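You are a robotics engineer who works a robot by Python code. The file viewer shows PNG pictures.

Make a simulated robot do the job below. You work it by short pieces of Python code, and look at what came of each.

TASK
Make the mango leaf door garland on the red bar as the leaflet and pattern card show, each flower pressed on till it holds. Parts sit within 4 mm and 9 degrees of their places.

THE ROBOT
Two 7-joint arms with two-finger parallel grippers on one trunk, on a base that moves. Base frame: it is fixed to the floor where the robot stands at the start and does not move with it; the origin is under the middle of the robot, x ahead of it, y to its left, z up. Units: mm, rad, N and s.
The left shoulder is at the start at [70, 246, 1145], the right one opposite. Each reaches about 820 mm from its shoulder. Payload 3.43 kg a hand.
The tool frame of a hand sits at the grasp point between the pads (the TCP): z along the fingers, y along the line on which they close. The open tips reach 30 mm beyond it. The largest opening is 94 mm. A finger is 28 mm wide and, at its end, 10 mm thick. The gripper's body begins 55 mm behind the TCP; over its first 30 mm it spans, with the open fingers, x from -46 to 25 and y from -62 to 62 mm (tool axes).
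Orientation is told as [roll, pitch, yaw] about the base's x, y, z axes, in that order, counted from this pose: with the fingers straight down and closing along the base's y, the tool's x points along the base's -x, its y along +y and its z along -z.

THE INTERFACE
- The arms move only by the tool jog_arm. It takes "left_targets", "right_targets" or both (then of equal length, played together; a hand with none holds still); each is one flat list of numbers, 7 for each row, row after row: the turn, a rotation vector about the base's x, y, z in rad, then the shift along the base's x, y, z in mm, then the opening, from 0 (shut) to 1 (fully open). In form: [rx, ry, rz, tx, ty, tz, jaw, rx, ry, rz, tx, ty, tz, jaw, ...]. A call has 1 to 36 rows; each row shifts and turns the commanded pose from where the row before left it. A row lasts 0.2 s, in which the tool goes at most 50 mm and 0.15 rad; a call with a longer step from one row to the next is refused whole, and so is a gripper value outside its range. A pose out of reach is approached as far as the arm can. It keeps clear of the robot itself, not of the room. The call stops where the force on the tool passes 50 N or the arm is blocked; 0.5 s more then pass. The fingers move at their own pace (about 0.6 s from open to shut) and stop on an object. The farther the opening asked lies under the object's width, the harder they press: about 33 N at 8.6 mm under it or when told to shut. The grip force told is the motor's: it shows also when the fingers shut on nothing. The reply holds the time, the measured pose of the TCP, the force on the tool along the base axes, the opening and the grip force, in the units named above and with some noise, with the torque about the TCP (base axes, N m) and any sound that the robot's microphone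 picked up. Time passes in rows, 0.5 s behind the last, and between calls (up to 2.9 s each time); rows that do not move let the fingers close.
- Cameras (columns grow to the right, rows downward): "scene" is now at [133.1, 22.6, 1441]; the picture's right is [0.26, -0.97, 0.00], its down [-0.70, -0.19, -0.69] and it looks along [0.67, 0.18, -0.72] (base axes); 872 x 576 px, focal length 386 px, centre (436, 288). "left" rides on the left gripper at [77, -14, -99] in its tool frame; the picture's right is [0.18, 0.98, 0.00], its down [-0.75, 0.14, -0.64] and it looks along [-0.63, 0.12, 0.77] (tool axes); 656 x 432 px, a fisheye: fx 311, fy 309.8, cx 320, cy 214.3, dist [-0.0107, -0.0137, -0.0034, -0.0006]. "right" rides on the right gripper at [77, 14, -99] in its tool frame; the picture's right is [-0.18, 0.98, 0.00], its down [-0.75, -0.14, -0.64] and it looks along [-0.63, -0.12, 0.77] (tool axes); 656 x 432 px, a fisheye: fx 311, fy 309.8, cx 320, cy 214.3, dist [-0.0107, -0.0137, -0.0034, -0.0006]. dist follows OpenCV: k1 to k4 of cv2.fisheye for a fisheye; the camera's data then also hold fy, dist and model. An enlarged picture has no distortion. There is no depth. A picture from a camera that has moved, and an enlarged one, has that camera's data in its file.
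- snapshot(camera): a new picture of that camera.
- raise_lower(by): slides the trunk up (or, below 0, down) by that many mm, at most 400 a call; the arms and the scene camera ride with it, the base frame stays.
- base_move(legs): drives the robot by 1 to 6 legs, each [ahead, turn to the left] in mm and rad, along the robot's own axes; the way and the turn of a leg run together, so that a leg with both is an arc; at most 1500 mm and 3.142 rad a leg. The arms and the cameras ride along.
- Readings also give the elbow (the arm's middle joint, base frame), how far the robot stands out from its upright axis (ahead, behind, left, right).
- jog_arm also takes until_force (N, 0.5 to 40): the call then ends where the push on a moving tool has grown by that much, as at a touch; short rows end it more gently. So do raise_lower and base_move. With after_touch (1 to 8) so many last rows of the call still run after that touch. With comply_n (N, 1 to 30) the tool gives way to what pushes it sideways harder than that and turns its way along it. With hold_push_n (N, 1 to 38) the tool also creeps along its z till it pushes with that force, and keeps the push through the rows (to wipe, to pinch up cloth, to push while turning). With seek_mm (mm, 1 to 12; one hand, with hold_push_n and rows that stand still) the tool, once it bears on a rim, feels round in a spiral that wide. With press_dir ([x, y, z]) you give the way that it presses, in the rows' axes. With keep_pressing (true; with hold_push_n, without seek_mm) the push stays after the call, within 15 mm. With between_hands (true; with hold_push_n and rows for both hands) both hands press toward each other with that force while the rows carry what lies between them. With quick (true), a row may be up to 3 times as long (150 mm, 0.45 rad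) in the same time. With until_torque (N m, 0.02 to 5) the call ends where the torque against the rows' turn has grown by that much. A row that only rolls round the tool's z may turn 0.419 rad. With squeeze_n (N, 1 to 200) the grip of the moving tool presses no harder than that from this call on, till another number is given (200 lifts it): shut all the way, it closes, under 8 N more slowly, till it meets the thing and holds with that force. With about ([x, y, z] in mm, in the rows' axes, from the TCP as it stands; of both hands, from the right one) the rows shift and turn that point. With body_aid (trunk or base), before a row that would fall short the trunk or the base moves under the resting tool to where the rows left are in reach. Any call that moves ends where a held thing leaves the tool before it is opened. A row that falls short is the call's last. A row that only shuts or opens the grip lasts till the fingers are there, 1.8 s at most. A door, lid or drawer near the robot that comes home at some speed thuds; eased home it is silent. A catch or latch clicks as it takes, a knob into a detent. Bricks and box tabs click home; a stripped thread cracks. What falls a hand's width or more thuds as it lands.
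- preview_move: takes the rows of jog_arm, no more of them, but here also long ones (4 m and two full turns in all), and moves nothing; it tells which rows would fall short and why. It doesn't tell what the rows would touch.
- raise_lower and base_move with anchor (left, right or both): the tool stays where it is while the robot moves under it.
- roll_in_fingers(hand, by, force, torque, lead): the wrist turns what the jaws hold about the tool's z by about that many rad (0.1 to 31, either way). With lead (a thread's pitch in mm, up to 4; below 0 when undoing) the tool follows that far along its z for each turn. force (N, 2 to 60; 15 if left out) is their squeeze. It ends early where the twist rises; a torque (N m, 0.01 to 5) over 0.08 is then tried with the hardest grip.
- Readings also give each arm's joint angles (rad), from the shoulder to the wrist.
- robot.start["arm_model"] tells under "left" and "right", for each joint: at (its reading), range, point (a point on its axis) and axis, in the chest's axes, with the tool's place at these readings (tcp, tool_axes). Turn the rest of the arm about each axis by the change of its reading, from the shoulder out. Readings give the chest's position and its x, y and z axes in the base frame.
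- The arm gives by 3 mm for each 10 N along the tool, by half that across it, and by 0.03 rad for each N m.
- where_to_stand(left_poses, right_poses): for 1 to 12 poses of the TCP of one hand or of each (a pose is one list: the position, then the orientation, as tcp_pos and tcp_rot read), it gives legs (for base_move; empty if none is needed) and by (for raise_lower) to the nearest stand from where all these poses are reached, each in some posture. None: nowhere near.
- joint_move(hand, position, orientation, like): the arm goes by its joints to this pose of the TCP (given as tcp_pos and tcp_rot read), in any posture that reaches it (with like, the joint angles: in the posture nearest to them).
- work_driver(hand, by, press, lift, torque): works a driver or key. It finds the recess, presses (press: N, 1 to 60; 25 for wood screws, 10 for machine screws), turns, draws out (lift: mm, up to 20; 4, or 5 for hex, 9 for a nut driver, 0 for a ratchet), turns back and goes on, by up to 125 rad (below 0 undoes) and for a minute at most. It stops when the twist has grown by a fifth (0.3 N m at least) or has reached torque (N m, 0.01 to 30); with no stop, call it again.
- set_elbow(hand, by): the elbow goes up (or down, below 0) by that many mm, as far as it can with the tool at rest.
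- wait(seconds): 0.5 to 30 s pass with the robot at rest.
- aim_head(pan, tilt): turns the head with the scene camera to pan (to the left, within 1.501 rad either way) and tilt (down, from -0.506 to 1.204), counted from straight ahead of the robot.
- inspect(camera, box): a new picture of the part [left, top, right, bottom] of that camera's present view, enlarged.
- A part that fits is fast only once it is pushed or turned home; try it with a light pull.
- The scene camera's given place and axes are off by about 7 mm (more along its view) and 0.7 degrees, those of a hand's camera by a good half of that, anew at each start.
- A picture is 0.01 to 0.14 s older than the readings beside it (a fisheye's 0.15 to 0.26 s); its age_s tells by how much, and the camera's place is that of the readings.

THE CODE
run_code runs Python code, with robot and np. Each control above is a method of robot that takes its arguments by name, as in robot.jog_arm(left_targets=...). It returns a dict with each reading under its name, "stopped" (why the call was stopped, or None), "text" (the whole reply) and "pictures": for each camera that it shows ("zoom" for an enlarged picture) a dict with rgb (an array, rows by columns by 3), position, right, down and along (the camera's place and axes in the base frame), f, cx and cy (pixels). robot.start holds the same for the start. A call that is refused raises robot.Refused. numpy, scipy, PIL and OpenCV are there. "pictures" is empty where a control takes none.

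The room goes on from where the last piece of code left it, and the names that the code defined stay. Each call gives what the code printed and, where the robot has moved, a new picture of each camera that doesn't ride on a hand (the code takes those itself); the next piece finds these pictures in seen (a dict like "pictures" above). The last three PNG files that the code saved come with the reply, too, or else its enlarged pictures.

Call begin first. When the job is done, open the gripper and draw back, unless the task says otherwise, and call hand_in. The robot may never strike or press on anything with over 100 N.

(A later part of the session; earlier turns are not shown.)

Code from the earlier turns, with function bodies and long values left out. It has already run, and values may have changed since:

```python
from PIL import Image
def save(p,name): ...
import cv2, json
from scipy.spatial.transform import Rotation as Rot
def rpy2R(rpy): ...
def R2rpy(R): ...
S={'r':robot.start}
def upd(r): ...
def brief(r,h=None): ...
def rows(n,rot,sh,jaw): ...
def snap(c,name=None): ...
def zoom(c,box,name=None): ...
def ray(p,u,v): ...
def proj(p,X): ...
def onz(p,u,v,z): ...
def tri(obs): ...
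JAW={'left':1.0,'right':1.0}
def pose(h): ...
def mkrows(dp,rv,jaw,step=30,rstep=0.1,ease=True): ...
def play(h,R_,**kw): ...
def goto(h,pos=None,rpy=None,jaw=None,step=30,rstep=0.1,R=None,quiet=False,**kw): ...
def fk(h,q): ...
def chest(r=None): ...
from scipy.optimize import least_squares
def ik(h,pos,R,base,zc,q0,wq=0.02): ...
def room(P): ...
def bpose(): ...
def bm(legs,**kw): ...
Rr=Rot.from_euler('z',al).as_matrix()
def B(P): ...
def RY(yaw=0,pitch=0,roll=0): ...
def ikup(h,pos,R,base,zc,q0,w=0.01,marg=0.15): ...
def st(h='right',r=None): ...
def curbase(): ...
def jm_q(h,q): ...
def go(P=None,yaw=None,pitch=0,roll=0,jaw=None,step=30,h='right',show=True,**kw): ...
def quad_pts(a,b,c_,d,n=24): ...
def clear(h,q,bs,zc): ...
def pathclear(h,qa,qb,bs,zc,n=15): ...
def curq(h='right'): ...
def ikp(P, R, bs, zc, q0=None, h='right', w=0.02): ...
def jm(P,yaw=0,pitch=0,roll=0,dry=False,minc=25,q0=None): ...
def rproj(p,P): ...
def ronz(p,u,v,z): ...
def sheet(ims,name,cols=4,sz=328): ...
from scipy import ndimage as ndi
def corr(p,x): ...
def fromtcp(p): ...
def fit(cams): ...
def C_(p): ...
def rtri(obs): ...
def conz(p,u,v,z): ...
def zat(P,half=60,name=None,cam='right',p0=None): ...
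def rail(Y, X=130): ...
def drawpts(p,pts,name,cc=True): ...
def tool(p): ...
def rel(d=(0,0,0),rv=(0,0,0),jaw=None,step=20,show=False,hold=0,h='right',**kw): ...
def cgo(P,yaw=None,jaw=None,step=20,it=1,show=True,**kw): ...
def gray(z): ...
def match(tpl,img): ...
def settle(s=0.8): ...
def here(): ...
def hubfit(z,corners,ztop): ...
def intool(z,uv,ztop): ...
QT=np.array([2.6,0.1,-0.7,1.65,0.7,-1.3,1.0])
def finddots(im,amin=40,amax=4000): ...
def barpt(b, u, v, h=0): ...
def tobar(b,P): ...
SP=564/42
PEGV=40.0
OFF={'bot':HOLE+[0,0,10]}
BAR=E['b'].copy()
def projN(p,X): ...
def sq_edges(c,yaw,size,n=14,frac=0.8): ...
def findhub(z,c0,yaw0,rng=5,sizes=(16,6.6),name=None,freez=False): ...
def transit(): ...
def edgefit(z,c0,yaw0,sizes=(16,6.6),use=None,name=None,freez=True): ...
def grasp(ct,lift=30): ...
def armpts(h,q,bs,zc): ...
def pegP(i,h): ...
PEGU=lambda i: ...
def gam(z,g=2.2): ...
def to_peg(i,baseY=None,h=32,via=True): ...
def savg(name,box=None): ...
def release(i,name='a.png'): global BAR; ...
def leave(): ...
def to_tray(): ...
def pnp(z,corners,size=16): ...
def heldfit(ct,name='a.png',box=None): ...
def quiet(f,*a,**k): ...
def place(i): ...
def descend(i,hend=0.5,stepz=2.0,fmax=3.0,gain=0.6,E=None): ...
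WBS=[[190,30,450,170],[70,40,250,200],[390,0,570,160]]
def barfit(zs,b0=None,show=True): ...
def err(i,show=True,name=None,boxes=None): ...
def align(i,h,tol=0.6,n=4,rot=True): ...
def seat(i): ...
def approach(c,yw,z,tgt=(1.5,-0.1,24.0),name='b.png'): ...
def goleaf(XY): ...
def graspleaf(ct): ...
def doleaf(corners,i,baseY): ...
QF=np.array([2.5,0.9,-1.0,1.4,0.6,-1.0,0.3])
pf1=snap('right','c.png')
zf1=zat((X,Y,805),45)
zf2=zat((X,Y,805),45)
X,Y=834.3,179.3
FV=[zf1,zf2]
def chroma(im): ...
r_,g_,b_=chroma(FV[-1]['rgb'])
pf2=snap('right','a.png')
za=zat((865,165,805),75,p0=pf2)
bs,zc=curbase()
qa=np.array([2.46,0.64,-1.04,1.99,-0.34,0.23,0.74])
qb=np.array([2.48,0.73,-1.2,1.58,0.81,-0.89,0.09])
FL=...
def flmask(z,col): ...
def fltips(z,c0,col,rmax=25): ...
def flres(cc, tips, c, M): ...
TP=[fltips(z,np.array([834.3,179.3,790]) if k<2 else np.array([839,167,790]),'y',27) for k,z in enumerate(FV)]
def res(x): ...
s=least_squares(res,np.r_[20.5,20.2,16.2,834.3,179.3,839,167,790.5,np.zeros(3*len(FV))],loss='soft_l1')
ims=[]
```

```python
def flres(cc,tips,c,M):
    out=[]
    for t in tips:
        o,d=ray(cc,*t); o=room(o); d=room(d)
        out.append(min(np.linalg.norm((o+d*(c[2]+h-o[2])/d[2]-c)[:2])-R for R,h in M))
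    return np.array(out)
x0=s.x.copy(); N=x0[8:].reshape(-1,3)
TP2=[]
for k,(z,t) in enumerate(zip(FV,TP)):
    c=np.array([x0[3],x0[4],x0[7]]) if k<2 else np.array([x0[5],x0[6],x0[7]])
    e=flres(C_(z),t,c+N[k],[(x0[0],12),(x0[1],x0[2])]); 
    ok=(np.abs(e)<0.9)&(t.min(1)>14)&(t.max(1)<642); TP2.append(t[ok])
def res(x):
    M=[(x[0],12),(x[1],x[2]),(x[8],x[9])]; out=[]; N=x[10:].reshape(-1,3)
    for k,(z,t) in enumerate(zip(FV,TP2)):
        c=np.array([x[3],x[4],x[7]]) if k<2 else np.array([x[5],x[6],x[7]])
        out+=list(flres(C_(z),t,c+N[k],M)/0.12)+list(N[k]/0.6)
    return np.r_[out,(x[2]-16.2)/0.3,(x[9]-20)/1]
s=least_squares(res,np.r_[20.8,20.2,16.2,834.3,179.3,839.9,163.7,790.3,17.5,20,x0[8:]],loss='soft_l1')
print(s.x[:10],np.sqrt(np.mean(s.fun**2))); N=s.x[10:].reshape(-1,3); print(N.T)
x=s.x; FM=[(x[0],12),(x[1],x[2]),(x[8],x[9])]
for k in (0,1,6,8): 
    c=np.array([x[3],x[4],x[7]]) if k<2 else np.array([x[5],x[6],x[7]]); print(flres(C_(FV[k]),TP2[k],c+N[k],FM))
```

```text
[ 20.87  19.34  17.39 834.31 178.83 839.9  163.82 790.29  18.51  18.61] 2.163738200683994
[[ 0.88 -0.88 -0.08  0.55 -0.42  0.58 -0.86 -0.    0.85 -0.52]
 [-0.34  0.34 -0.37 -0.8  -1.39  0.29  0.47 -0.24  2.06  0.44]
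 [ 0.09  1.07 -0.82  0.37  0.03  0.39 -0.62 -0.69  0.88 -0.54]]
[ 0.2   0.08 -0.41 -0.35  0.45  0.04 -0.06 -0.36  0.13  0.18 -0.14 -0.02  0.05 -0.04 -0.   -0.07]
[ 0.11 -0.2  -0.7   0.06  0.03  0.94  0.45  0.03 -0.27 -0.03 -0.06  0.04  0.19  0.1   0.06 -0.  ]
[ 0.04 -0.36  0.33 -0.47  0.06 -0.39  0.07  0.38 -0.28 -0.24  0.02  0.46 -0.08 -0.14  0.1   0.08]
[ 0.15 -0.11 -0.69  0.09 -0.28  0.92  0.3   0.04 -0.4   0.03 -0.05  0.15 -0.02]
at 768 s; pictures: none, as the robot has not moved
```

```python
FM=[(20.85,12),(19.4,17.3)]; ZT=790.4
FB=[256,104,380,228]
def flfit(z,c0,col,rmax=25,name=None,wz=0.7):
    cc=C_(z); c=np.array([c0[0],c0[1],ZT])
    for it in range(2):
        t=fltips(z,c,col,rmax if it==0 else 23.5); t=t[(t.min(1)>10)&(t.max(1)<646)]
        f=lambda x:np.r_[flres(cc,t,x,FM)/0.35,(x[2]-ZT)/wz]
        s=least_squares(f,c,loss='soft_l1'); c=s.x
    e=s.fun[:-1]*0.35; P0,Rt=tool(z); ct=Rt.T@(c-P0)
    if name:
        im=gam(z).copy()
        for u,v in t: cv2.circle(im,(int(u),int(v)),5,(0,255,255),1)
        th=np.linspace(0,2*np.pi,48,endpoint=False)
        for R,h in FM+[(7.6,17.6)]:
            for u,v in projN(cc,np.c_[c[0]+R*np.cos(th),c[1]+R*np.sin(th),np.full(48,c[2]+h)]@Rr.T): cv2.circle(im,(int(round(u)),int(round(v))),1,(0,0,255),-1)
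        Image.fromarray(im).save(name)
    print('flower',c,'in tool',ct,'n',len(t),'rms %.2f'%np.sqrt(np.mean(e**2))); return c,ct
def overflower(n,yaw=0,jaw=0.56):
    XY=FL[n]; JAW['right']=jaw
    jm((XY[0],XY[1],905),yaw=yaw,q0=QF)
    r=rel((0,0,-40),jaw=jaw,step=15)
    P0,Rt,p=here(); z=zat((*XY,805),55,p0=p); c,ct=flfit(z,XY,n[0],rmax=27); FL[n]=c[:2]
    return z,c
def downflower(n,z,c,yaw=0,tgt=(0,-0.1,36.0)):
    tgt=np.array(tgt)
    for k,dz in enumerate([17,0,0]):
        P0,Rt=tool(z); Rw=rpy2R([0,0,yaw]); d=c-Rw@(tgt+[0,0,dz])-P0
        r=rel(d,Rot.from_matrix(Rw@Rt.T).as_rotvec() if k<1 else (0,0,0),step=7)
        if r['stopped']: raise Exception('stopped')
        settle(); z=zoom('right',[256,84,380,208] if k==0 else FB); c,ct=flfit(z,c,n[0],name='b.png')
        if k>=1 and abs(ct[2]-tgt[2])<1.6 and abs(ct[0]-tgt[0])<1.8 and abs(ct[1]-tgt[1])<0.9: break
    st(); return z,c,ct
z,c=overflower('y1')
zpre,c,ct=downflower('y1',z,c)
```

```text
jm q [ 2.49  0.69 -1.27  1.58  0.87 -0.97  0.07] e 0.0 elb [ 577.  198. 1302.] {'card': 152, 'cardback': 156, 'leaflet': 129, 'back': 154, 'side': 479, 'tcpz': 905}
right P [837.78 165.55 905.4 ] rpy [0.001, 0.0, 0.006] F [-0.4, 0.2, 0.3] w 56.0 gf 0.0 elb [ 582.  192. 1306.] q [ 2.53  0.7  -1.26  1.59  0.82 -0.95  0.08] t 768.9 
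flower [839.79 164.34 791.04] in tool [-0.69 -1.46 74.33] n 16 rms 0.35
flower [839.91 164.71 790.79] in tool [ 0.45  0.09 52.47] n 17 rms 0.30
flower [840.14 164.63 790.87] in tool [ 0.01  0.6  36.46] n 18 rms 0.25
right P [838.48 164.1  827.7 ] rpy [0.003, 0.001, 0.007] F [-0.7, -0.2, -0.1] w 53.1 gf 0.2 elb [ 608.  186. 1261.] q [ 2.43  0.87 -1.12  1.52  0.78 -0.79  0.03] t 776.1
at 776 s; pictures: scene, b.png
```

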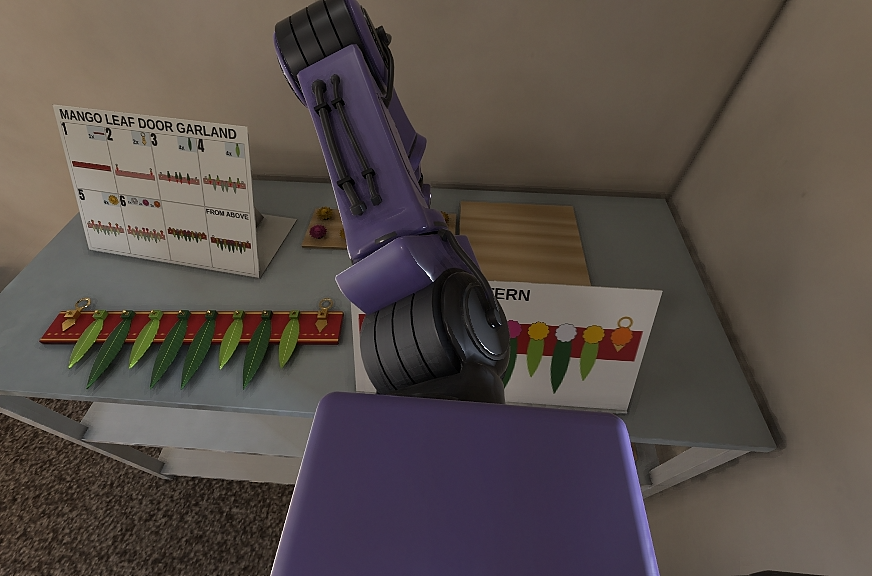

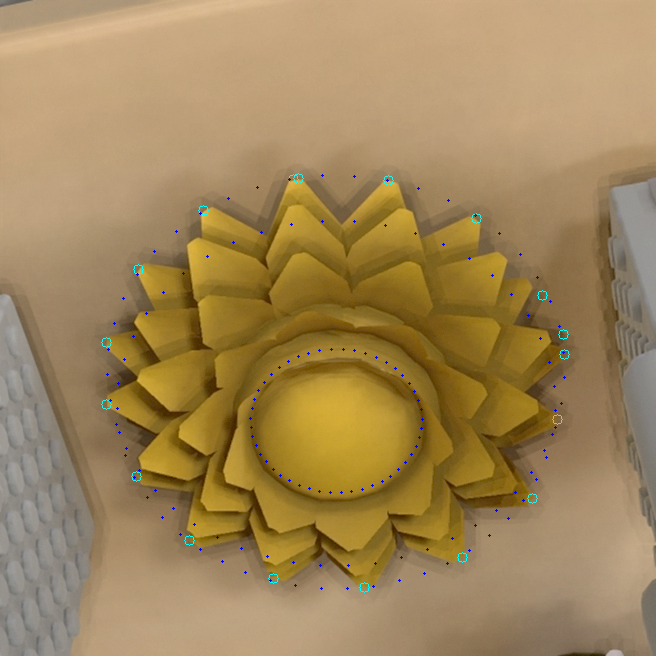

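```python
r=rel(jaw=0.0,hold=5,squeeze_n=20,show=True); settle()
zg=zoom('right',FB); Image.fromarray(gam(zg)).save('a.png')
r=rel((0,0,10),step=3,show=True); r=rel((0,0,25),step=10,show=True); settle()
zh=zoom('right',FB); Image.fromarray(gam(zh)).save('b.png')
def shiftfit(z0,z1,ct,hh=17):
    # shift of the flower's crown between two pictures, as a level slide in the tool frame
    cc=C_(z0); P0,Rt=tool(z0); u,v=rproj(cc,P0+Rt@(ct-[0,0,hh])); u,v=int(u),int(v)
    tpl=np.log(gray(z0)+8)[v-130:v+110,u-110:u+110]; xy,sc=match(tpl,np.log(gray(z1)+8))
    zc_=(P0+Rt@(ct-[0,0,hh]))[2]; d=Rt.T@(ronz(cc,xy[0]+110,xy[1]+130,zc_)-ronz(cc,u,v,zc_)); print('shift',d,'score %.2f'%sc); return d,sc
shiftfit(zpre,zg,ct); d,sc=shiftfit(zpre,zh,ct)
```

```text
right P [838.57 164.21 828.2 ] rpy [0.003, 0.001, 0.007] F [-0.7, 0.4, 2.1] w 40.4 gf 18.8 elb [ 607.  189. 1259.] q [ 2.43  0.87 -1.12  1.51  0.78 -0.79  0.04] t 778.1 
right P [838.67 164.21 836.7 ] rpy [0.003, 0.001, 0.007] F [-0.7, -0.4, -0.8] w 40.4 gf 19.5 elb [ 607.  190. 1267.] q [ 2.43  0.84 -1.15  1.53  0.81 -0.82  0.02] t 780.6 
right P [838.79 164.02 862.4 ] rpy [0.001, 0.003, 0.004] F [1.5, -0.4, -0.3] w 40.4 gf 19.5 elb [ 596.  194. 1280.] q [ 2.47  0.78 -1.2   1.56  0.82 -0.87  0.04] t 782.2 
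shift [ 0.34 -0.66 -0.  ] score 0.97
shift [ 0.33 -0.67 -0.  ] score 0.96
at 783 s; pictures: scene, a.png, b.png
```

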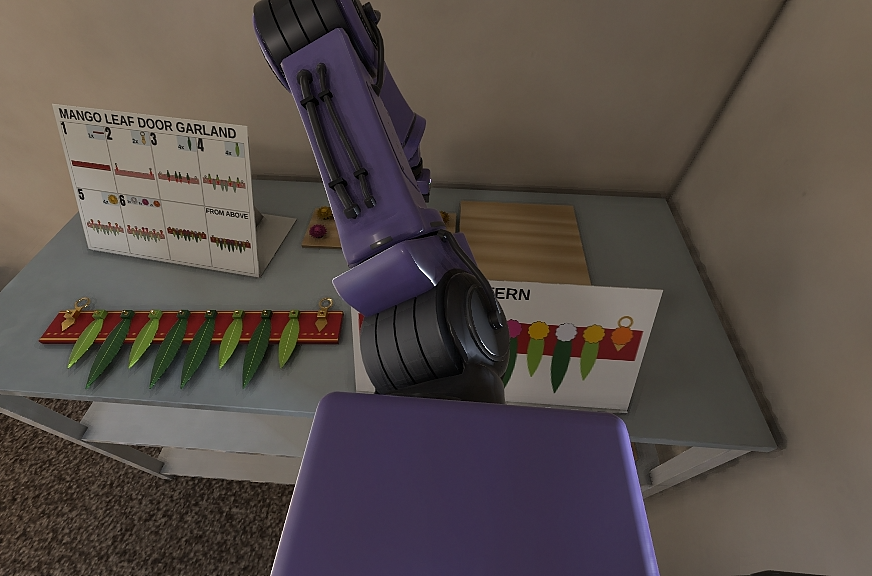

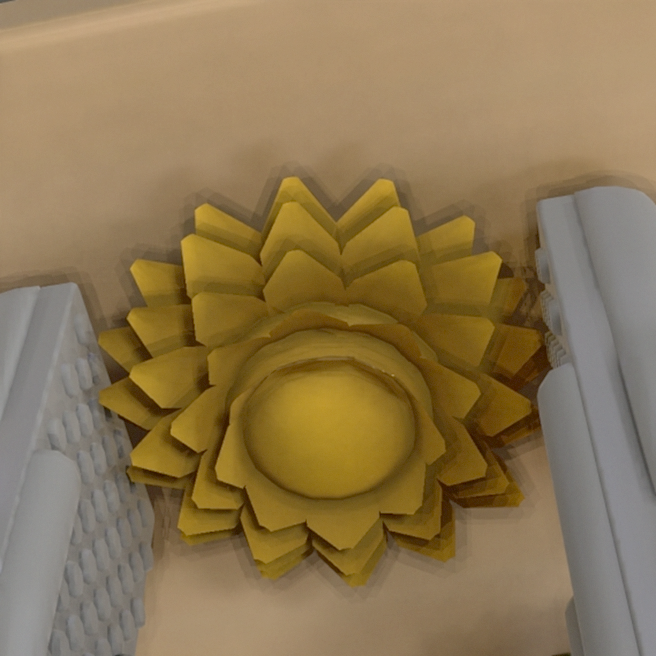

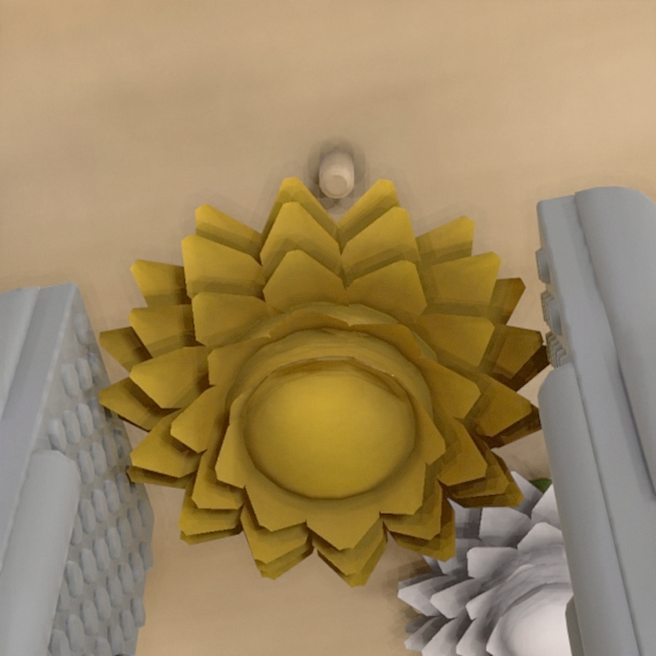

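```python
OFF['bot']=np.array([ct[0]+d[0],-0.13,ct[2]]); print(OFF['bot'])
def pegPR(i,h,yaw):
    return barpt(BAR,PEGU(i),PEGV,h)-rpy2R([0,0,yaw])@OFF['bot']
def fl_to_peg(i,baseY=None,dyaw=0):
    r=rel((0,0,950-room(pose('right')[0])[2]),step=25)
    if baseY is not None and abs(bpose()[1]-baseY)>20:
        jm((620,max(bpose()[1]+400,350),1060),q0=QT); rail(baseY,X=126)
    yaw=BAR[3]+dyaw
    jm(pegPR(i,95,yaw)+[0,(40 if i==10 else 0),0],yaw=yaw,q0=QT); r=rel((0,(-40 if i==10 else 0),-60),step=15,show=True)
fl_to_peg(7)
E=align(7,24.5); save(E['z'],'a.png'); savg('b.png',FB)
```

```text
[ 0.34 -0.13 36.46]
jm q [ 2.44  0.23 -0.48  1.67  0.44 -0.89  1.07] e 0.0 elb [ 451.  268. 1338.] {'card': 140, 'cardback': 156, 'leaflet': 62, 'back': 155, 'side': 479, 'tcpz': 926}
right P [601.06 469.46 925.  ] rpy [0.004, 0.001, 0.067] F [0.0, 0.1, 0.5] w 40.4 gf 19.9 elb [ 450.  269. 1338.] q [ 2.44  0.22 -0.48  1.68  0.46 -0.88  1.06] t 786.9 
right P [602.12 470.13 866.6 ] rpy [0.004, 0.001, 0.067] F [0.4, -0.3, -0.1] w 40.4 gf 19.3 elb [ 464.  291. 1307.] q [ 2.3   0.28 -0.43  1.64  0.45 -0.75  1.  ] t 788.8 
e [-0.16  0.46] h 36.40 dyaw -0.001 tilt 0.004 0.002 F [0.8, -0.5, 0.5] n 11 rms 0.06
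e [ 0.15 -0.36] h 23.92 dyaw -0.001 tilt -0.005 -0.000 F [-0.5, -0.1, -0.1] n 11 rms 0.06
at 791 s; pictures: scene, a.png, b.png
```

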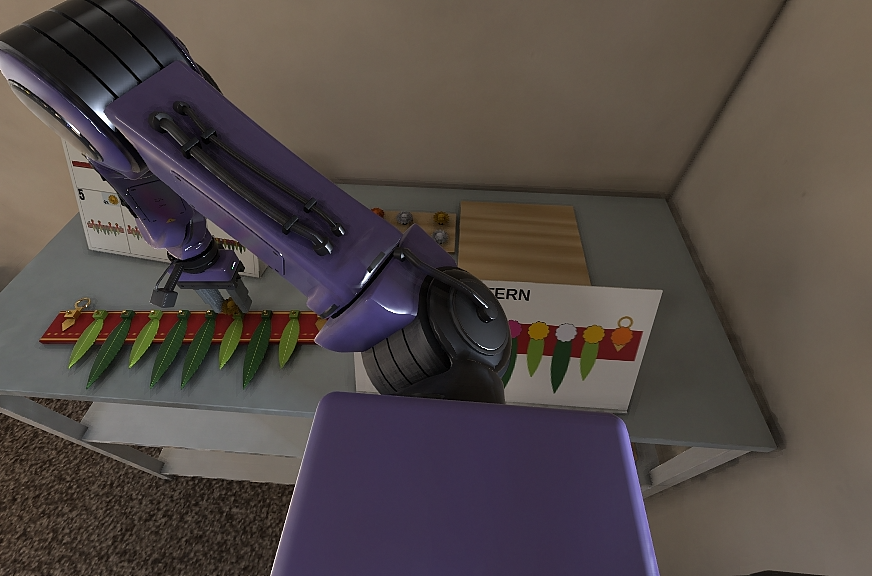

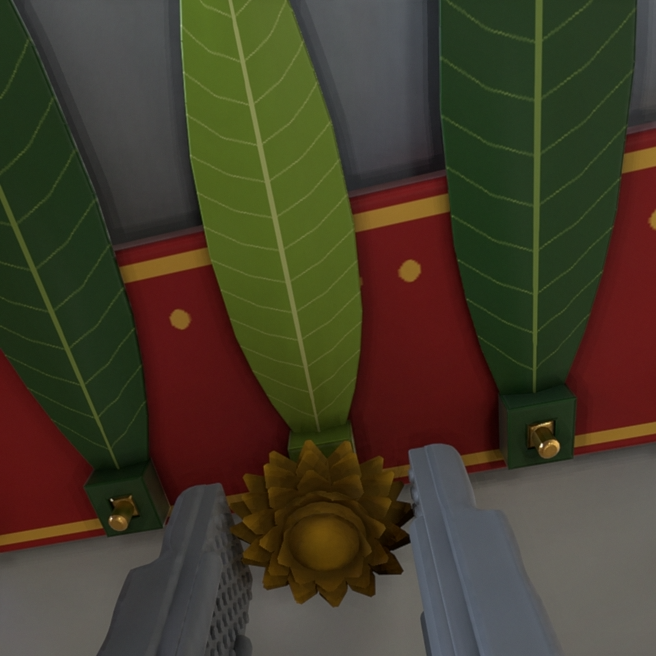

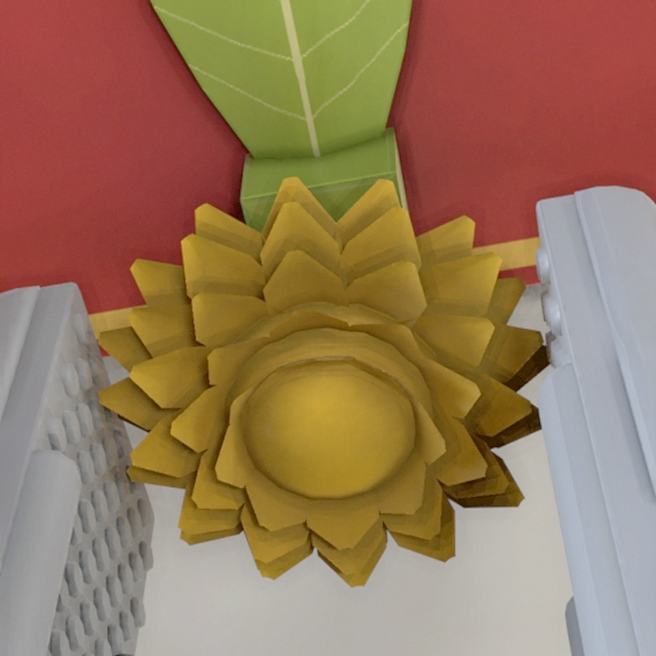

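```python
STD=set(robot.start.keys())|{'stops so far'}
def upd(r):
    if 'left_tcp_pos' in r: S['r']=r
    ex_=[l for l in r['text'].splitlines() if l.split(':')[0] not in STD and 'joints allow' not in l and 'mean' not in l]
    if ex_: print('>>',ex_)
    return r
def fdescend(i,E,hend=9.0,stepz=1.3,fmax=3.0):
    for k in range(25):
        if E['h']<hend or E['F'][2]>fmax: break
        d=E['d'].copy()*0.6; d[:2]=np.clip(d[:2],-0.5,0.5)
        if E['h']<17.5:
            F=room(E['F']); d[:2]=np.where(np.abs(F[:2])>1.5,np.sign(F[:2])*0.3,0)
        d[2]=-stepz
        r=rel(d); E=err(i)
        if r['stopped']: break
    return E
E=fdescend(7,E); z=savg('b.png',FB); shiftfit(zh,z,ct)
```

```text
e [ 0.18 -0.24] h 22.69 dyaw -0.001 tilt -0.006 0.001 F [0.0, -0.4, -0.6] n 11 rms 0.06
e [ 0.12 -0.2 ] h 21.48 dyaw -0.001 tilt -0.005 0.001 F [-0.1, 0.4, 0.1] n 10 rms 0.05
e [ 0.02 -0.1 ] h 20.17 dyaw -0.001 tilt -0.006 0.003 F [0.3, 0.4, 0.0] n 10 rms 0.06
e [-0.07 -0.03] h 19.02 dyaw -0.001 tilt -0.006 0.001 F [0.0, -0.1, 0.2] n 10 rms 0.05
e [-0.14 -0.04] h 17.90 dyaw -0.001 tilt -0.005 0.002 F [-0.9, 0.0, 0.4] n 10 rms 0.06
e [-0.22 -0.09] h 16.73 dyaw -0.001 tilt -0.004 -0.000 F [-0.1, -0.2, -0.1] n 10 rms 0.05
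e [-0.32 -0.13] h 15.57 dyaw -0.001 tilt -0.007 -0.000 F [-0.8, 0.7, -0.1] n 10 rms 0.06
e [-0.32 -0.12] h 14.36 dyaw -0.001 tilt -0.006 0.002 F [-0.4, -0.1, 0.4] n 10 rms 0.06
e [-0.35 -0.12] h 13.22 dyaw -0.001 tilt -0.007 0.002 F [-0.6, -1.1, 0.2] n 10 rms 0.06
>> ['heard: snap']
e [-0.04 -0.48] h 12.12 dyaw -0.001 tilt -0.000 0.003 F [-3.7, -1.1, 2.2] n 10 rms 0.06
e [-0.04 -0.47] h 12.12 dyaw -0.001 tilt -0.001 0.003 F [-3.1, -0.3, 4.8] n 10 rms 0.06
shift [0.01 0.01 0.  ] score 0.95
at 803 s; pictures: scene, b.png
```

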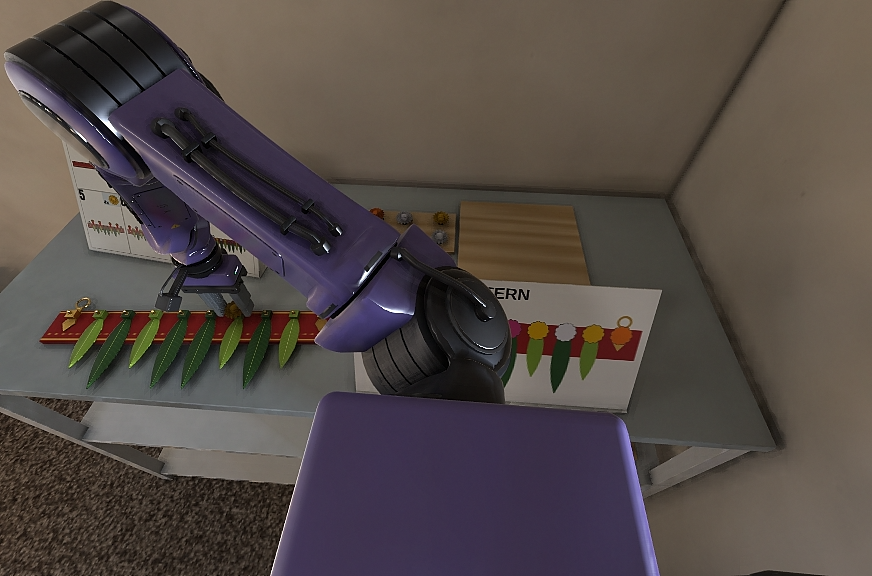

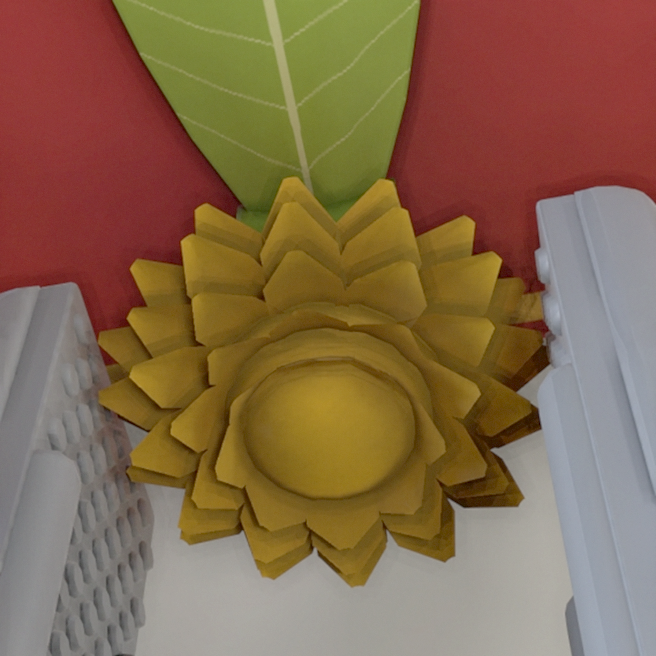

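```python
for k in range(5):
    if E['F'][2]>11: break
    r=rel((0,0,-1.0)); E=err(7)
z=savg('a.png',FB); shiftfit(zh,z,ct)
for k in range(12):
    r=rel((0,0,1.0)); E=err(7)
    if E['F'][2]<-2.0 or E['h']>14: break
z=savg('b.png',FB); shiftfit(zh,z,ct)
```

```text
e [-0.04 -0.47] h 12.12 dyaw -0.001 tilt -0.001 0.002 F [-2.9, -1.3, 5.7] n 10 rms 0.05
e [-0.04 -0.49] h 12.20 dyaw -0.001 tilt 0.001 -0.002 F [-0.4, -0.8, 9.0] n 10 rms 0.06
e [-0.06 -0.48] h 12.19 dyaw -0.001 tilt 0.000 -0.002 F [-0.3, -1.5, 10.6] n 10 rms 0.05
e [-0.06 -0.47] h 12.19 dyaw -0.001 tilt 0.000 -0.003 F [-0.3, -0.9, 13.2] n 10 rms 0.05
shift [-0.02  0.   -0.  ] score 0.95
e [-0.06 -0.48] h 12.20 dyaw -0.001 tilt 0.000 -0.003 F [0.3, -1.6, 10.3] n 10 rms 0.05
e [-0.06 -0.49] h 12.20 dyaw -0.001 tilt 0.000 -0.002 F [-0.4, -2.6, 8.6] n 10 rms 0.06
e [-0.05 -0.49] h 12.19 dyaw -0.001 tilt 0.000 -0.002 F [-0.4, -1.9, 6.1] n 10 rms 0.06
e [-0.05 -0.5 ] h 12.19 dyaw -0.001 tilt -0.000 -0.001 F [0.5, -1.8, 4.5] n 10 rms 0.06
e [-0.05 -0.5 ] h 12.19 dyaw -0.001 tilt -0.000 -0.001 F [-0.6, -0.7, 3.4] n 10 rms 0.06
e [-0.04 -0.52] h 12.18 dyaw -0.001 tilt -0.001 -0.000 F [1.1, -0.8, -0.2] n 10 rms 0.05
e [-0.05 -0.52] h 12.19 dyaw -0.000 tilt -0.001 0.001 F [-0.5, -1.2, -2.6] n 10 rms 0.05
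shift [-0. -0. -0.] score 0.95
at 814 s; pictures: scene, a.png, b.png
```

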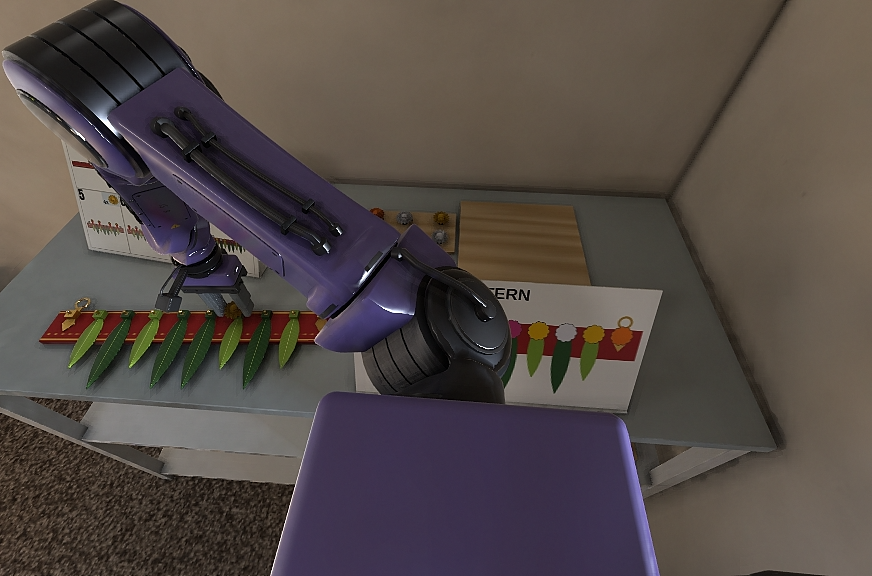

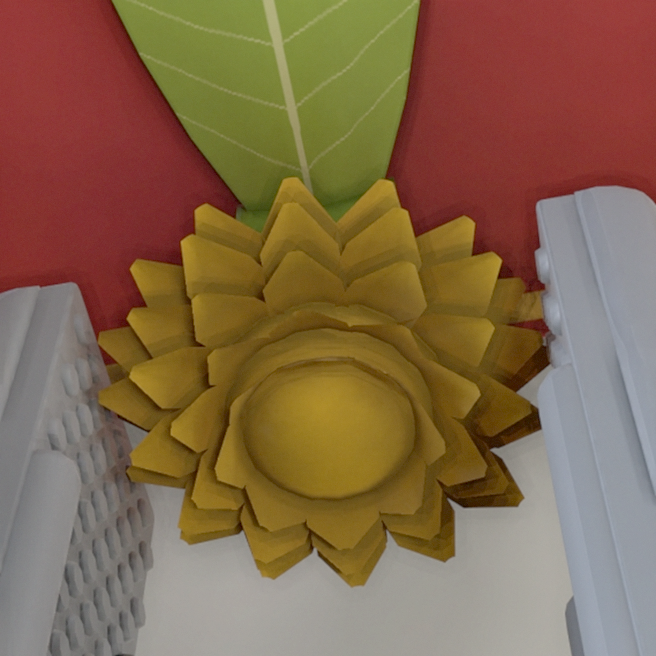

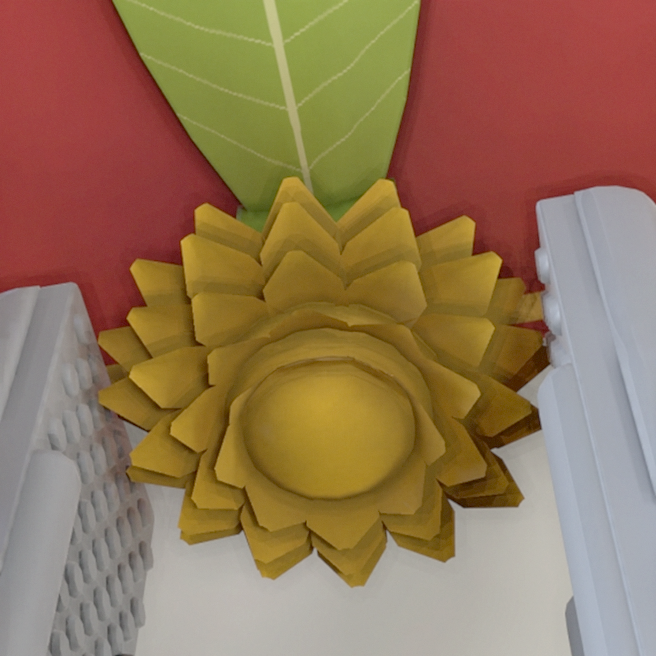

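```python
def frelease(i,jaw=0.55,name='a.png'):
    global BAR
    if S['r']['right_force'][2]<-1: r=rel((0,0,-1.0))
    r=rel(jaw=jaw,hold=2); r=rel((0,0,20),step=7); r=rel((0,0,25),step=12,show=True)
    E=err(i); BAR=E['b'].copy()
    z=zat(barpt(BAR,PEGU(i),PEGV-5,20),80); Image.fromarray(gam(z)).save(name); return z
frelease(7)
def to_flowers(baseY=0):
    P=room(pose('right')[0])
    r=rel((0,40 if P[1]<340 else 0,960-P[2]),step=25)
    if abs(bpose()[1]-baseY)>25:
        jm((620,max(bpose()[1]+400,350),1060),q0=QT); rail(baseY,X=126)
    jm((760,290,980),q0=QF)
to_flowers()
z,c=overflower('y3')
zpre,c,ct=downflower('y3',z,c)
```

```text
right P [601.14 469.86 887.5 ] rpy [-0.001, 0.001, 0.067] F [0.0, 0.7, 0.7] w 51.4 gf 0.0 elb [ 454.  285. 1316.] q [ 2.35  0.26 -0.45  1.65  0.45 -0.8   1.02] t 818.7 
e [-0.2  -0.14] h 56.76 dyaw -0.001 tilt -0.000 0.001 F [-0.1, -0.1, 0.8] n 11 rms 0.06
jm q [ 2.48  0.29 -1.11  1.74  0.88 -1.09  0.4 ] e 0.0 elb [ 480.  243. 1350.] {'card': 138, 'cardback': 159, 'leaflet': 90, 'back': 233, 'side': 478, 'tcpz': 960}
right P [760.43 291.22 978.6 ] rpy [0.001, 0.001, 0.003] F [0.4, -0.4, -0.5] w 51.4 gf 0.1 elb [ 481.  239. 1351.] q [ 2.5   0.29 -1.11  1.74  0.87 -1.09  0.41] t 822.6 
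jm q [ 2.5   0.91 -1.41  1.31  0.94 -1.13  0.02] e 0.0 elb [ 618.  164. 1265.] {'card': 139, 'cardback': 160, 'leaflet': 113, 'back': 92, 'side': 479, 'tcpz': 905}
right P [900.93  98.85 904.9 ] rpy [0.002, 0.006, -0.003] F [0.4, 0.0, -0.4] w 51.4 gf 0.0 elb [ 620.  158. 1268.] q [ 2.54  0.92 -1.41  1.3   0.9  -1.13  0.04] t 824.3 
flower [903.52  94.41 790.2 ] in tool [-2.24 -2.31 74.27] n 17 rms 0.31
flower [904.58  94.79 790.46] in tool [-1.32 -0.39 52.88] n 17 rms 0.30
flower [903.09  96.34 790.64] in tool [ 1.51  0.78 35.61] n 18 rms 0.41
right P [904.19  96.57 828.1 ] rpy [-0.006, -0.004, -0.004] F [-0.4, 0.0, 0.1] w 52.6 gf 0.1 elb [ 641.  146. 1221.] q [ 2.43  1.09 -1.24  1.21  0.82 -0.98  0.02] t 831.4
at 831 s; pictures: scene, a.png, b.png
```

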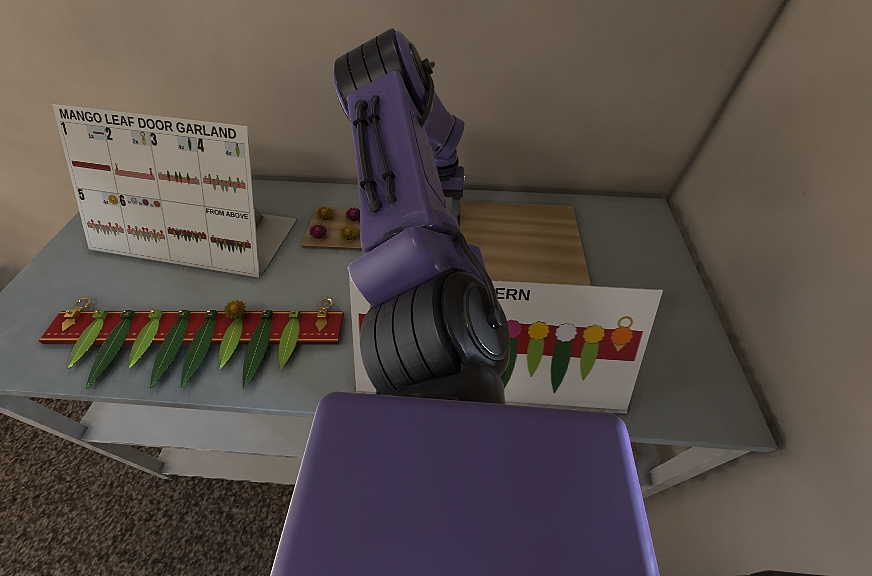

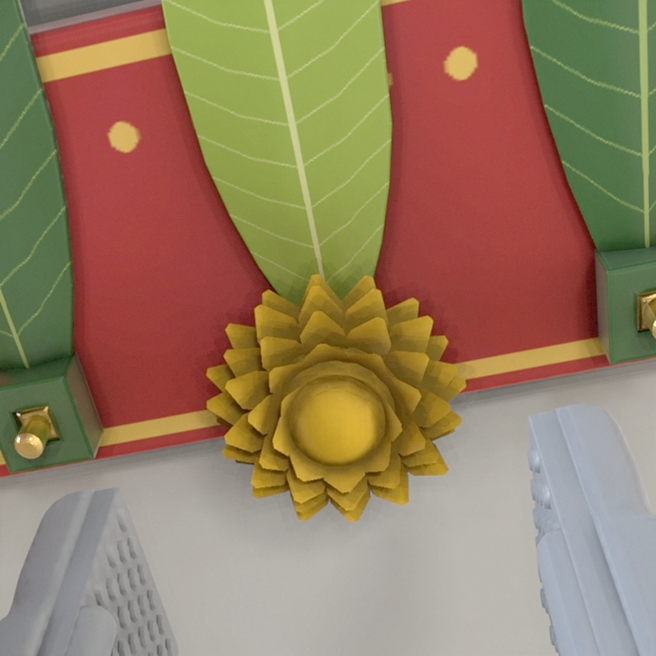

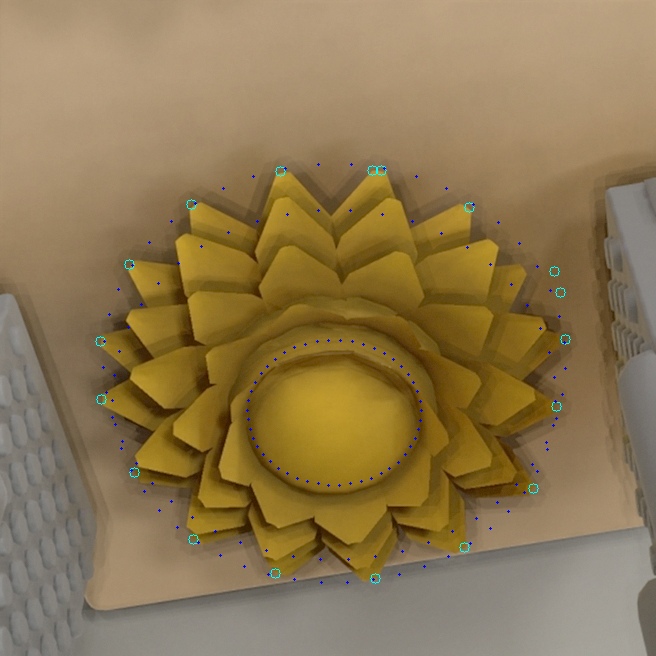

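```python
def flmask(z,col):
    r_,g_,b_=chroma(z['rgb'])
    if col=='y': m=(b_<0.112)&(g_>0.30)&(r_>g_)
    elif col=='o': m=(r_>0.57)&(b_<0.14)
    elif col=='m': m=(g_<0.24)&(b_>0.2)
    elif col=='w': m=(b_>0.265)&(r_<0.41)
    return m
c,ct=flfit(zpre,c,'y',name='b.png')
def fgrasp(zpre,ct):
    r=rel(jaw=0.0,hold=5,squeeze_n=20); r=rel((0,0,10),step=3); r=rel((0,0,25),step=10,show=True); settle()
    zh=zoom('right',FB); Image.fromarray(gam(zh)).save('c.png')
    d,sc=shiftfit(zpre,zh,ct)
    assert 38.5<S['r']['right_grip_width']<42.5 and sc>0.8 and np.abs(d).max()<2.5
    OFF['bot']=np.array([ct[0]+d[0]-0.45,-0.13,ct[2]]); print(OFF['bot'],'y seen %.2f'%(ct[1]+d[1])); return zh
zh=fgrasp(zpre,ct)
def fplace(i,dyaw=0):
    E=align(i,24.5); E=fdescend(i,E); z=savg('a.png',FB); shiftfit(zh,z,ct); return E
quiet(fl_to_peg,9)
E=fplace(9)
```

```text
flower [903.59  96.01 790.  ] in tool [ 1.01  0.45 36.26] n 17 rms 0.31
right P [903.87  95.44 861.7 ] rpy [-0.007, -0.003, 0.001] F [0.0, 0.9, -0.5] w 40.5 gf 19.9 elb [ 632.  149. 1242.] q [ 2.49  1.01 -1.33  1.25  0.85 -1.04  0.02] t 836.4 
shift [-0.24 -0.44  0.  ] score 0.95
[ 0.32 -0.13 36.26] y seen 0.02
e [-0.54  0.06] h 35.64 dyaw -0.000 tilt 0.002 -0.004 F [-0.3, 1.0, 0.2] n 9 rms 0.05
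e [ 0.51 -0.41] h 23.81 dyaw -0.000 tilt -0.005 0.005 F [-0.8, -1.2, 0.1] n 9 rms 0.06
e [ 0.53 -0.46] h 22.75 dyaw -0.000 tilt -0.004 0.003 F [-0.6, -0.6, -1.2] n 8 rms 0.05
e [ 0.29 -0.25] h 21.36 dyaw -0.000 tilt -0.002 0.004 F [-0.1, -0.3, 0.6] n 8 rms 0.06
e [ 0.09 -0.18] h 20.12 dyaw -0.000 tilt -0.003 0.005 F [-0.1, -0.6, 0.1] n 8 rms 0.06
e [0.02 0.89] h 18.99 dyaw -0.001 tilt -0.003 0.003 F [0.1, 0.4, -0.7] n 8 rms 0.07
e [-0.2  0. ] h 17.68 dyaw -0.000 tilt -0.005 0.004 F [-0.3, -0.4, -0.5] n 8 rms 0.06
e [-0.47  0.12] h 16.27 dyaw -0.001 tilt -0.004 0.006 F [0.3, -0.2, -0.6] n 8 rms 0.06
e [-0.53  0.2 ] h 15.12 dyaw -0.000 tilt -0.004 0.005 F [0.5, 0.1, 0.2] n 8 rms 0.06
e [0.3  0.22] h 13.89 dyaw -0.000 tilt -0.004 0.005 F [0.1, 1.1, -0.7] n 8 rms 0.06
e [0.23 0.28] h 12.69 dyaw -0.001 tilt -0.004 0.005 F [-0.5, -0.4, 1.0] n 8 rms 0.06
e [0.2  0.38] h 11.54 dyaw -0.001 tilt -0.002 0.006 F [0.5, 0.3, -0.2] n 8 rms 0.06
>> ['heard: snap']
e [-0.15  0.29] h 11.84 dyaw -0.000 tilt 0.001 0.002 F [-0.4, -1.3, 5.3] n 8 rms 0.06
shift [ 0.1   0.02 -0.  ] score 0.93
at 858 s; pictures: scene, b.png, c.png, a.png
```

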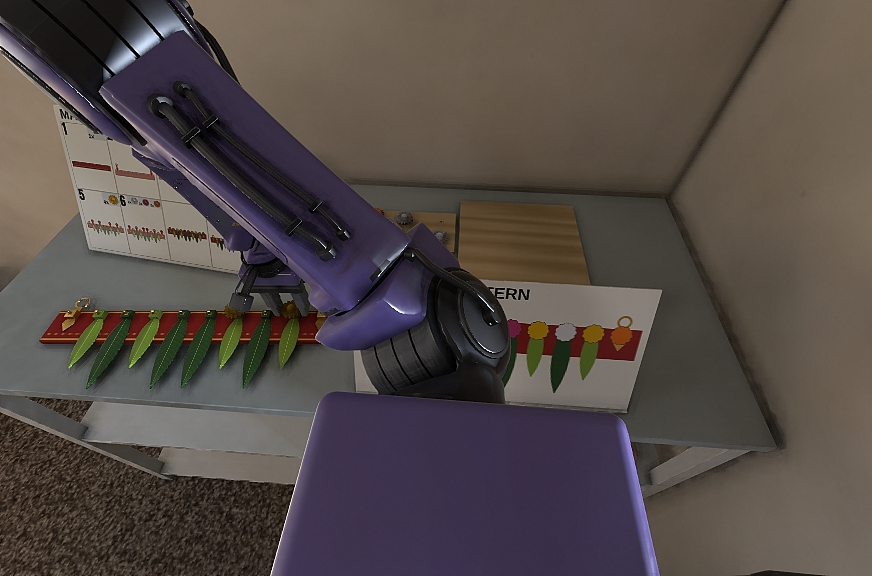

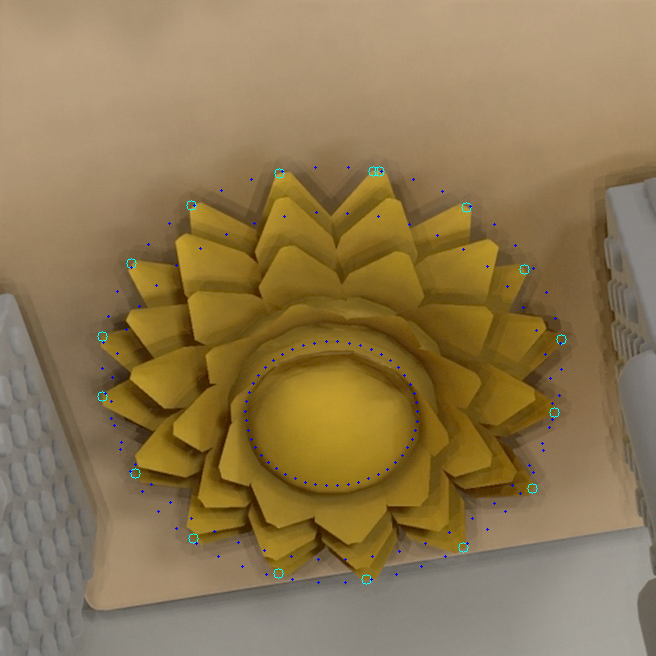

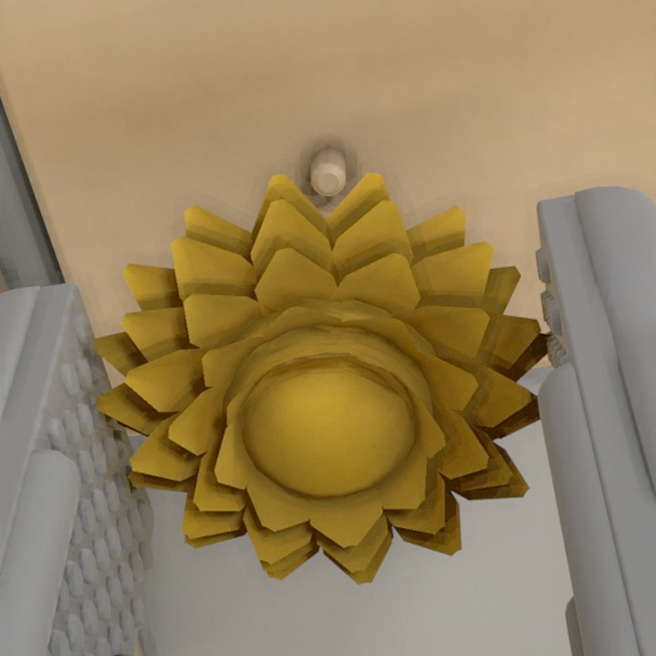

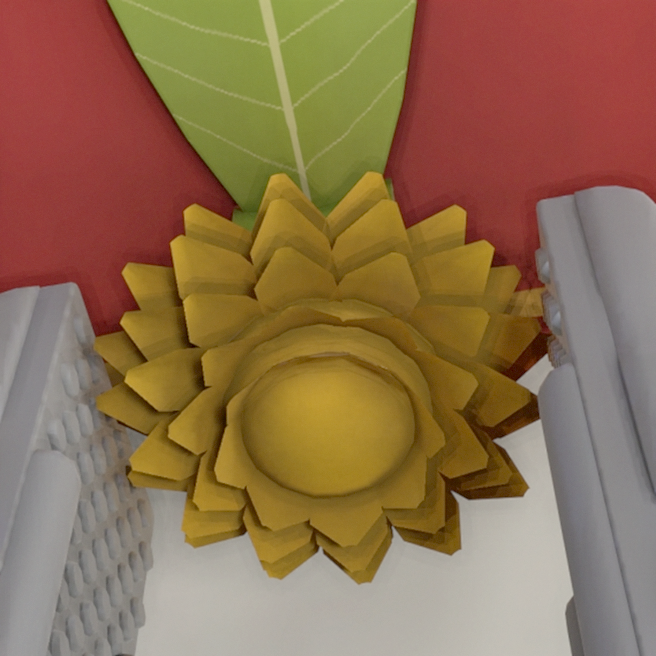

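```python
def holdtest(i,E):
    h0=E['h']; log=[]
    for k in range(6):
        if E['F'][2]>9: break
        r=rel((0,0,-1.0)); E=err(i,show=False)
    log.append(('push',round(E['F'][2],1),round(E['h'],2)))
    for k in range(14):
        r=rel((0,0,1.0 if E['F'][2]>0.5 else 0.7)); E=err(i,show=False)
        if E['F'][2]<-1.8 or E['h']>h0+1.5: break
    log.append(('pull',round(E['F'][2],1),round(E['h'],2)))
    ok=abs(E['h']-log[0][2])<0.4 and E['F'][2]<-1.5 and E['h']<13.3
    print('hold test',i,log,'OK' if ok else 'NOT HELD'); assert ok
    return E
def dotboxes(p):
    cc=C_(p); P0,Rt=tool(p); uc=tobar(BAR,P0)[0]
    js=sorted([0,1,2,3,37,38,39,40]+list(range(4,37,4)),key=lambda j:abs(j*SP-uc))
    uv=[rproj(cc,barpt(BAR,j*SP,0)) for j in js if abs(j*SP-uc)<230]
    uv=[q for q in uv if 40<q[0]<615 and 10<q[1]<290]; boxes=[]
    while uv and len(boxes)<4:
        q=uv[0]; near=[w for w in uv if np.abs(w-q).max()<110]; m=(np.min(near,0)+np.max(near,0))/2
        if np.ptp(near,axis=0).max()>125: m=q
        m=np.clip(m,[80,80],[576,352]); boxes.append([m[0]-80,m[1]-80,m[0]+80,m[1]+80])
        uv=[w for w in uv[1:] if np.abs(w-m).max()>66]
    return boxes
DY={'v':0.0}
def err(i,show=True,name=None,boxes=None):
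    r=settle(0.6)
    if boxes is None: boxes=WBS if DY['v']==0 else dotboxes(snap('right'))
    zs=[zoom('right',bx) for bx in boxes]
    if name: save(zs[0],name)
    b=barfit(zs,show=False); P0,Rt=tool(zs[0]); H=P0+Rt@OFF['bot']
    e=tobar(b,H)-[PEGU(i),PEGV]; rp=R2rpy(Rt); d=barpt(b,PEGU(i),PEGV)-H
    if show: print('e',e,'h %.2f'%(H[2]-b[2]),'dyaw %.3f tilt %.3f %.3f'%(rp[2]-b[3],rp[0],rp[1]),'F',r['right_force'],'n',len(S['dots']),'rms %.2f'%S['rms'])
    return dict(e=e,h=H[2]-b[2],d=d,b=b,Rt=Rt,F=np.array(r['right_force']),z=zs[0],zs=zs)
def align(i,h,tol=0.6,n=4,rot=True):
    for k in range(n):
        E=err(i)
        if np.abs(E['e']).max()<tol and abs(E['h']-h)<1.5: return E
        d=E['d'].copy(); d[2]=h-E['h']
        rv=Rot.from_matrix(rpy2R([0,0,E['b'][3]+DY['v']])@E['Rt'].T).as_rotvec() if (rot and k==0) else np.zeros(3)
        r=rel(d,rv,step=12)
        if r['stopped']: break
    return err(i)
holdtest(9,E); frelease(9)
to_flowers()
z,c=overflower('y2',yaw=0.7)
zpre,c,ct=downflower('y2',z,c,yaw=0.7)
```

```text
hold test 9 [('push', np.float64(10.1), np.float64(11.84)), ('pull', np.float64(-2.1), np.float64(11.88))] OK
right P [609.82 363.01 885.1 ] rpy [0.002, 0.003, 0.069] F [-0.7, 0.6, 0.2] w 51.4 gf 0.1 elb [ 439.  263. 1349.] q [ 2.46  0.17 -0.66  2.02  0.73 -0.64  0.54] t 869.1 
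e [-0.41 -0.27] h 56.23 dyaw -0.001 tilt 0.002 0.002 F [0.1, 0.0, 0.4] n 9 rms 0.06
jm q [ 2.48  0.28 -1.11  1.75  0.89 -1.09  0.39] e 0.0 elb [ 481.  245. 1351.] {'card': 98, 'cardback': 120, 'leaflet': 111, 'back': 233, 'side': 480, 'tcpz': 962}
right P [759.7  290.27 981.3 ] rpy [0.004, 0.002, 0.001] F [0.4, 0.6, -0.5] w 51.4 gf 0.0 elb [ 484.  239. 1352.] q [ 2.5   0.3  -1.11  1.74  0.87 -1.09  0.41] t 872.6 
jm q [ 2.44  0.71 -0.91  1.35  0.55 -1.02 -0.12] e 0.0 elb [ 578.  213. 1287.] {'card': 136, 'cardback': 154, 'leaflet': 82, 'back': 156, 'side': 479, 'tcpz': 905}
right P [837.92 304.19 905.  ] rpy [0.002, -0.002, 0.699] F [1.4, 0.8, 0.1] w 51.4 gf 0.0 elb [ 580.  212. 1288.] q [ 2.44  0.71 -0.92  1.35  0.55 -1.02 -0.12] t 874.1 
flower [838.46 304.5  790.15] in tool [-0.22  2.39 73.78] n 18 rms 0.43
flower [837.65 305.77 790.52] in tool [-0.48 -0.26 53.08] n 17 rms 0.40
flower [837.14 305.62 790.49] in tool [ 0.29 -0.79 36.12] n 17 rms 0.46
right P [837.07 307.84 828.  ] rpy [0.0, -0.003, 0.699] F [0.4, 1.1, 0.1] w 52.5 gf 0.3 elb [ 600.  221. 1240.] q [ 2.25  0.83 -0.75  1.27  0.51 -0.89 -0.15] t 881.2
at 881 s; pictures: scene, a.png, b.png
```

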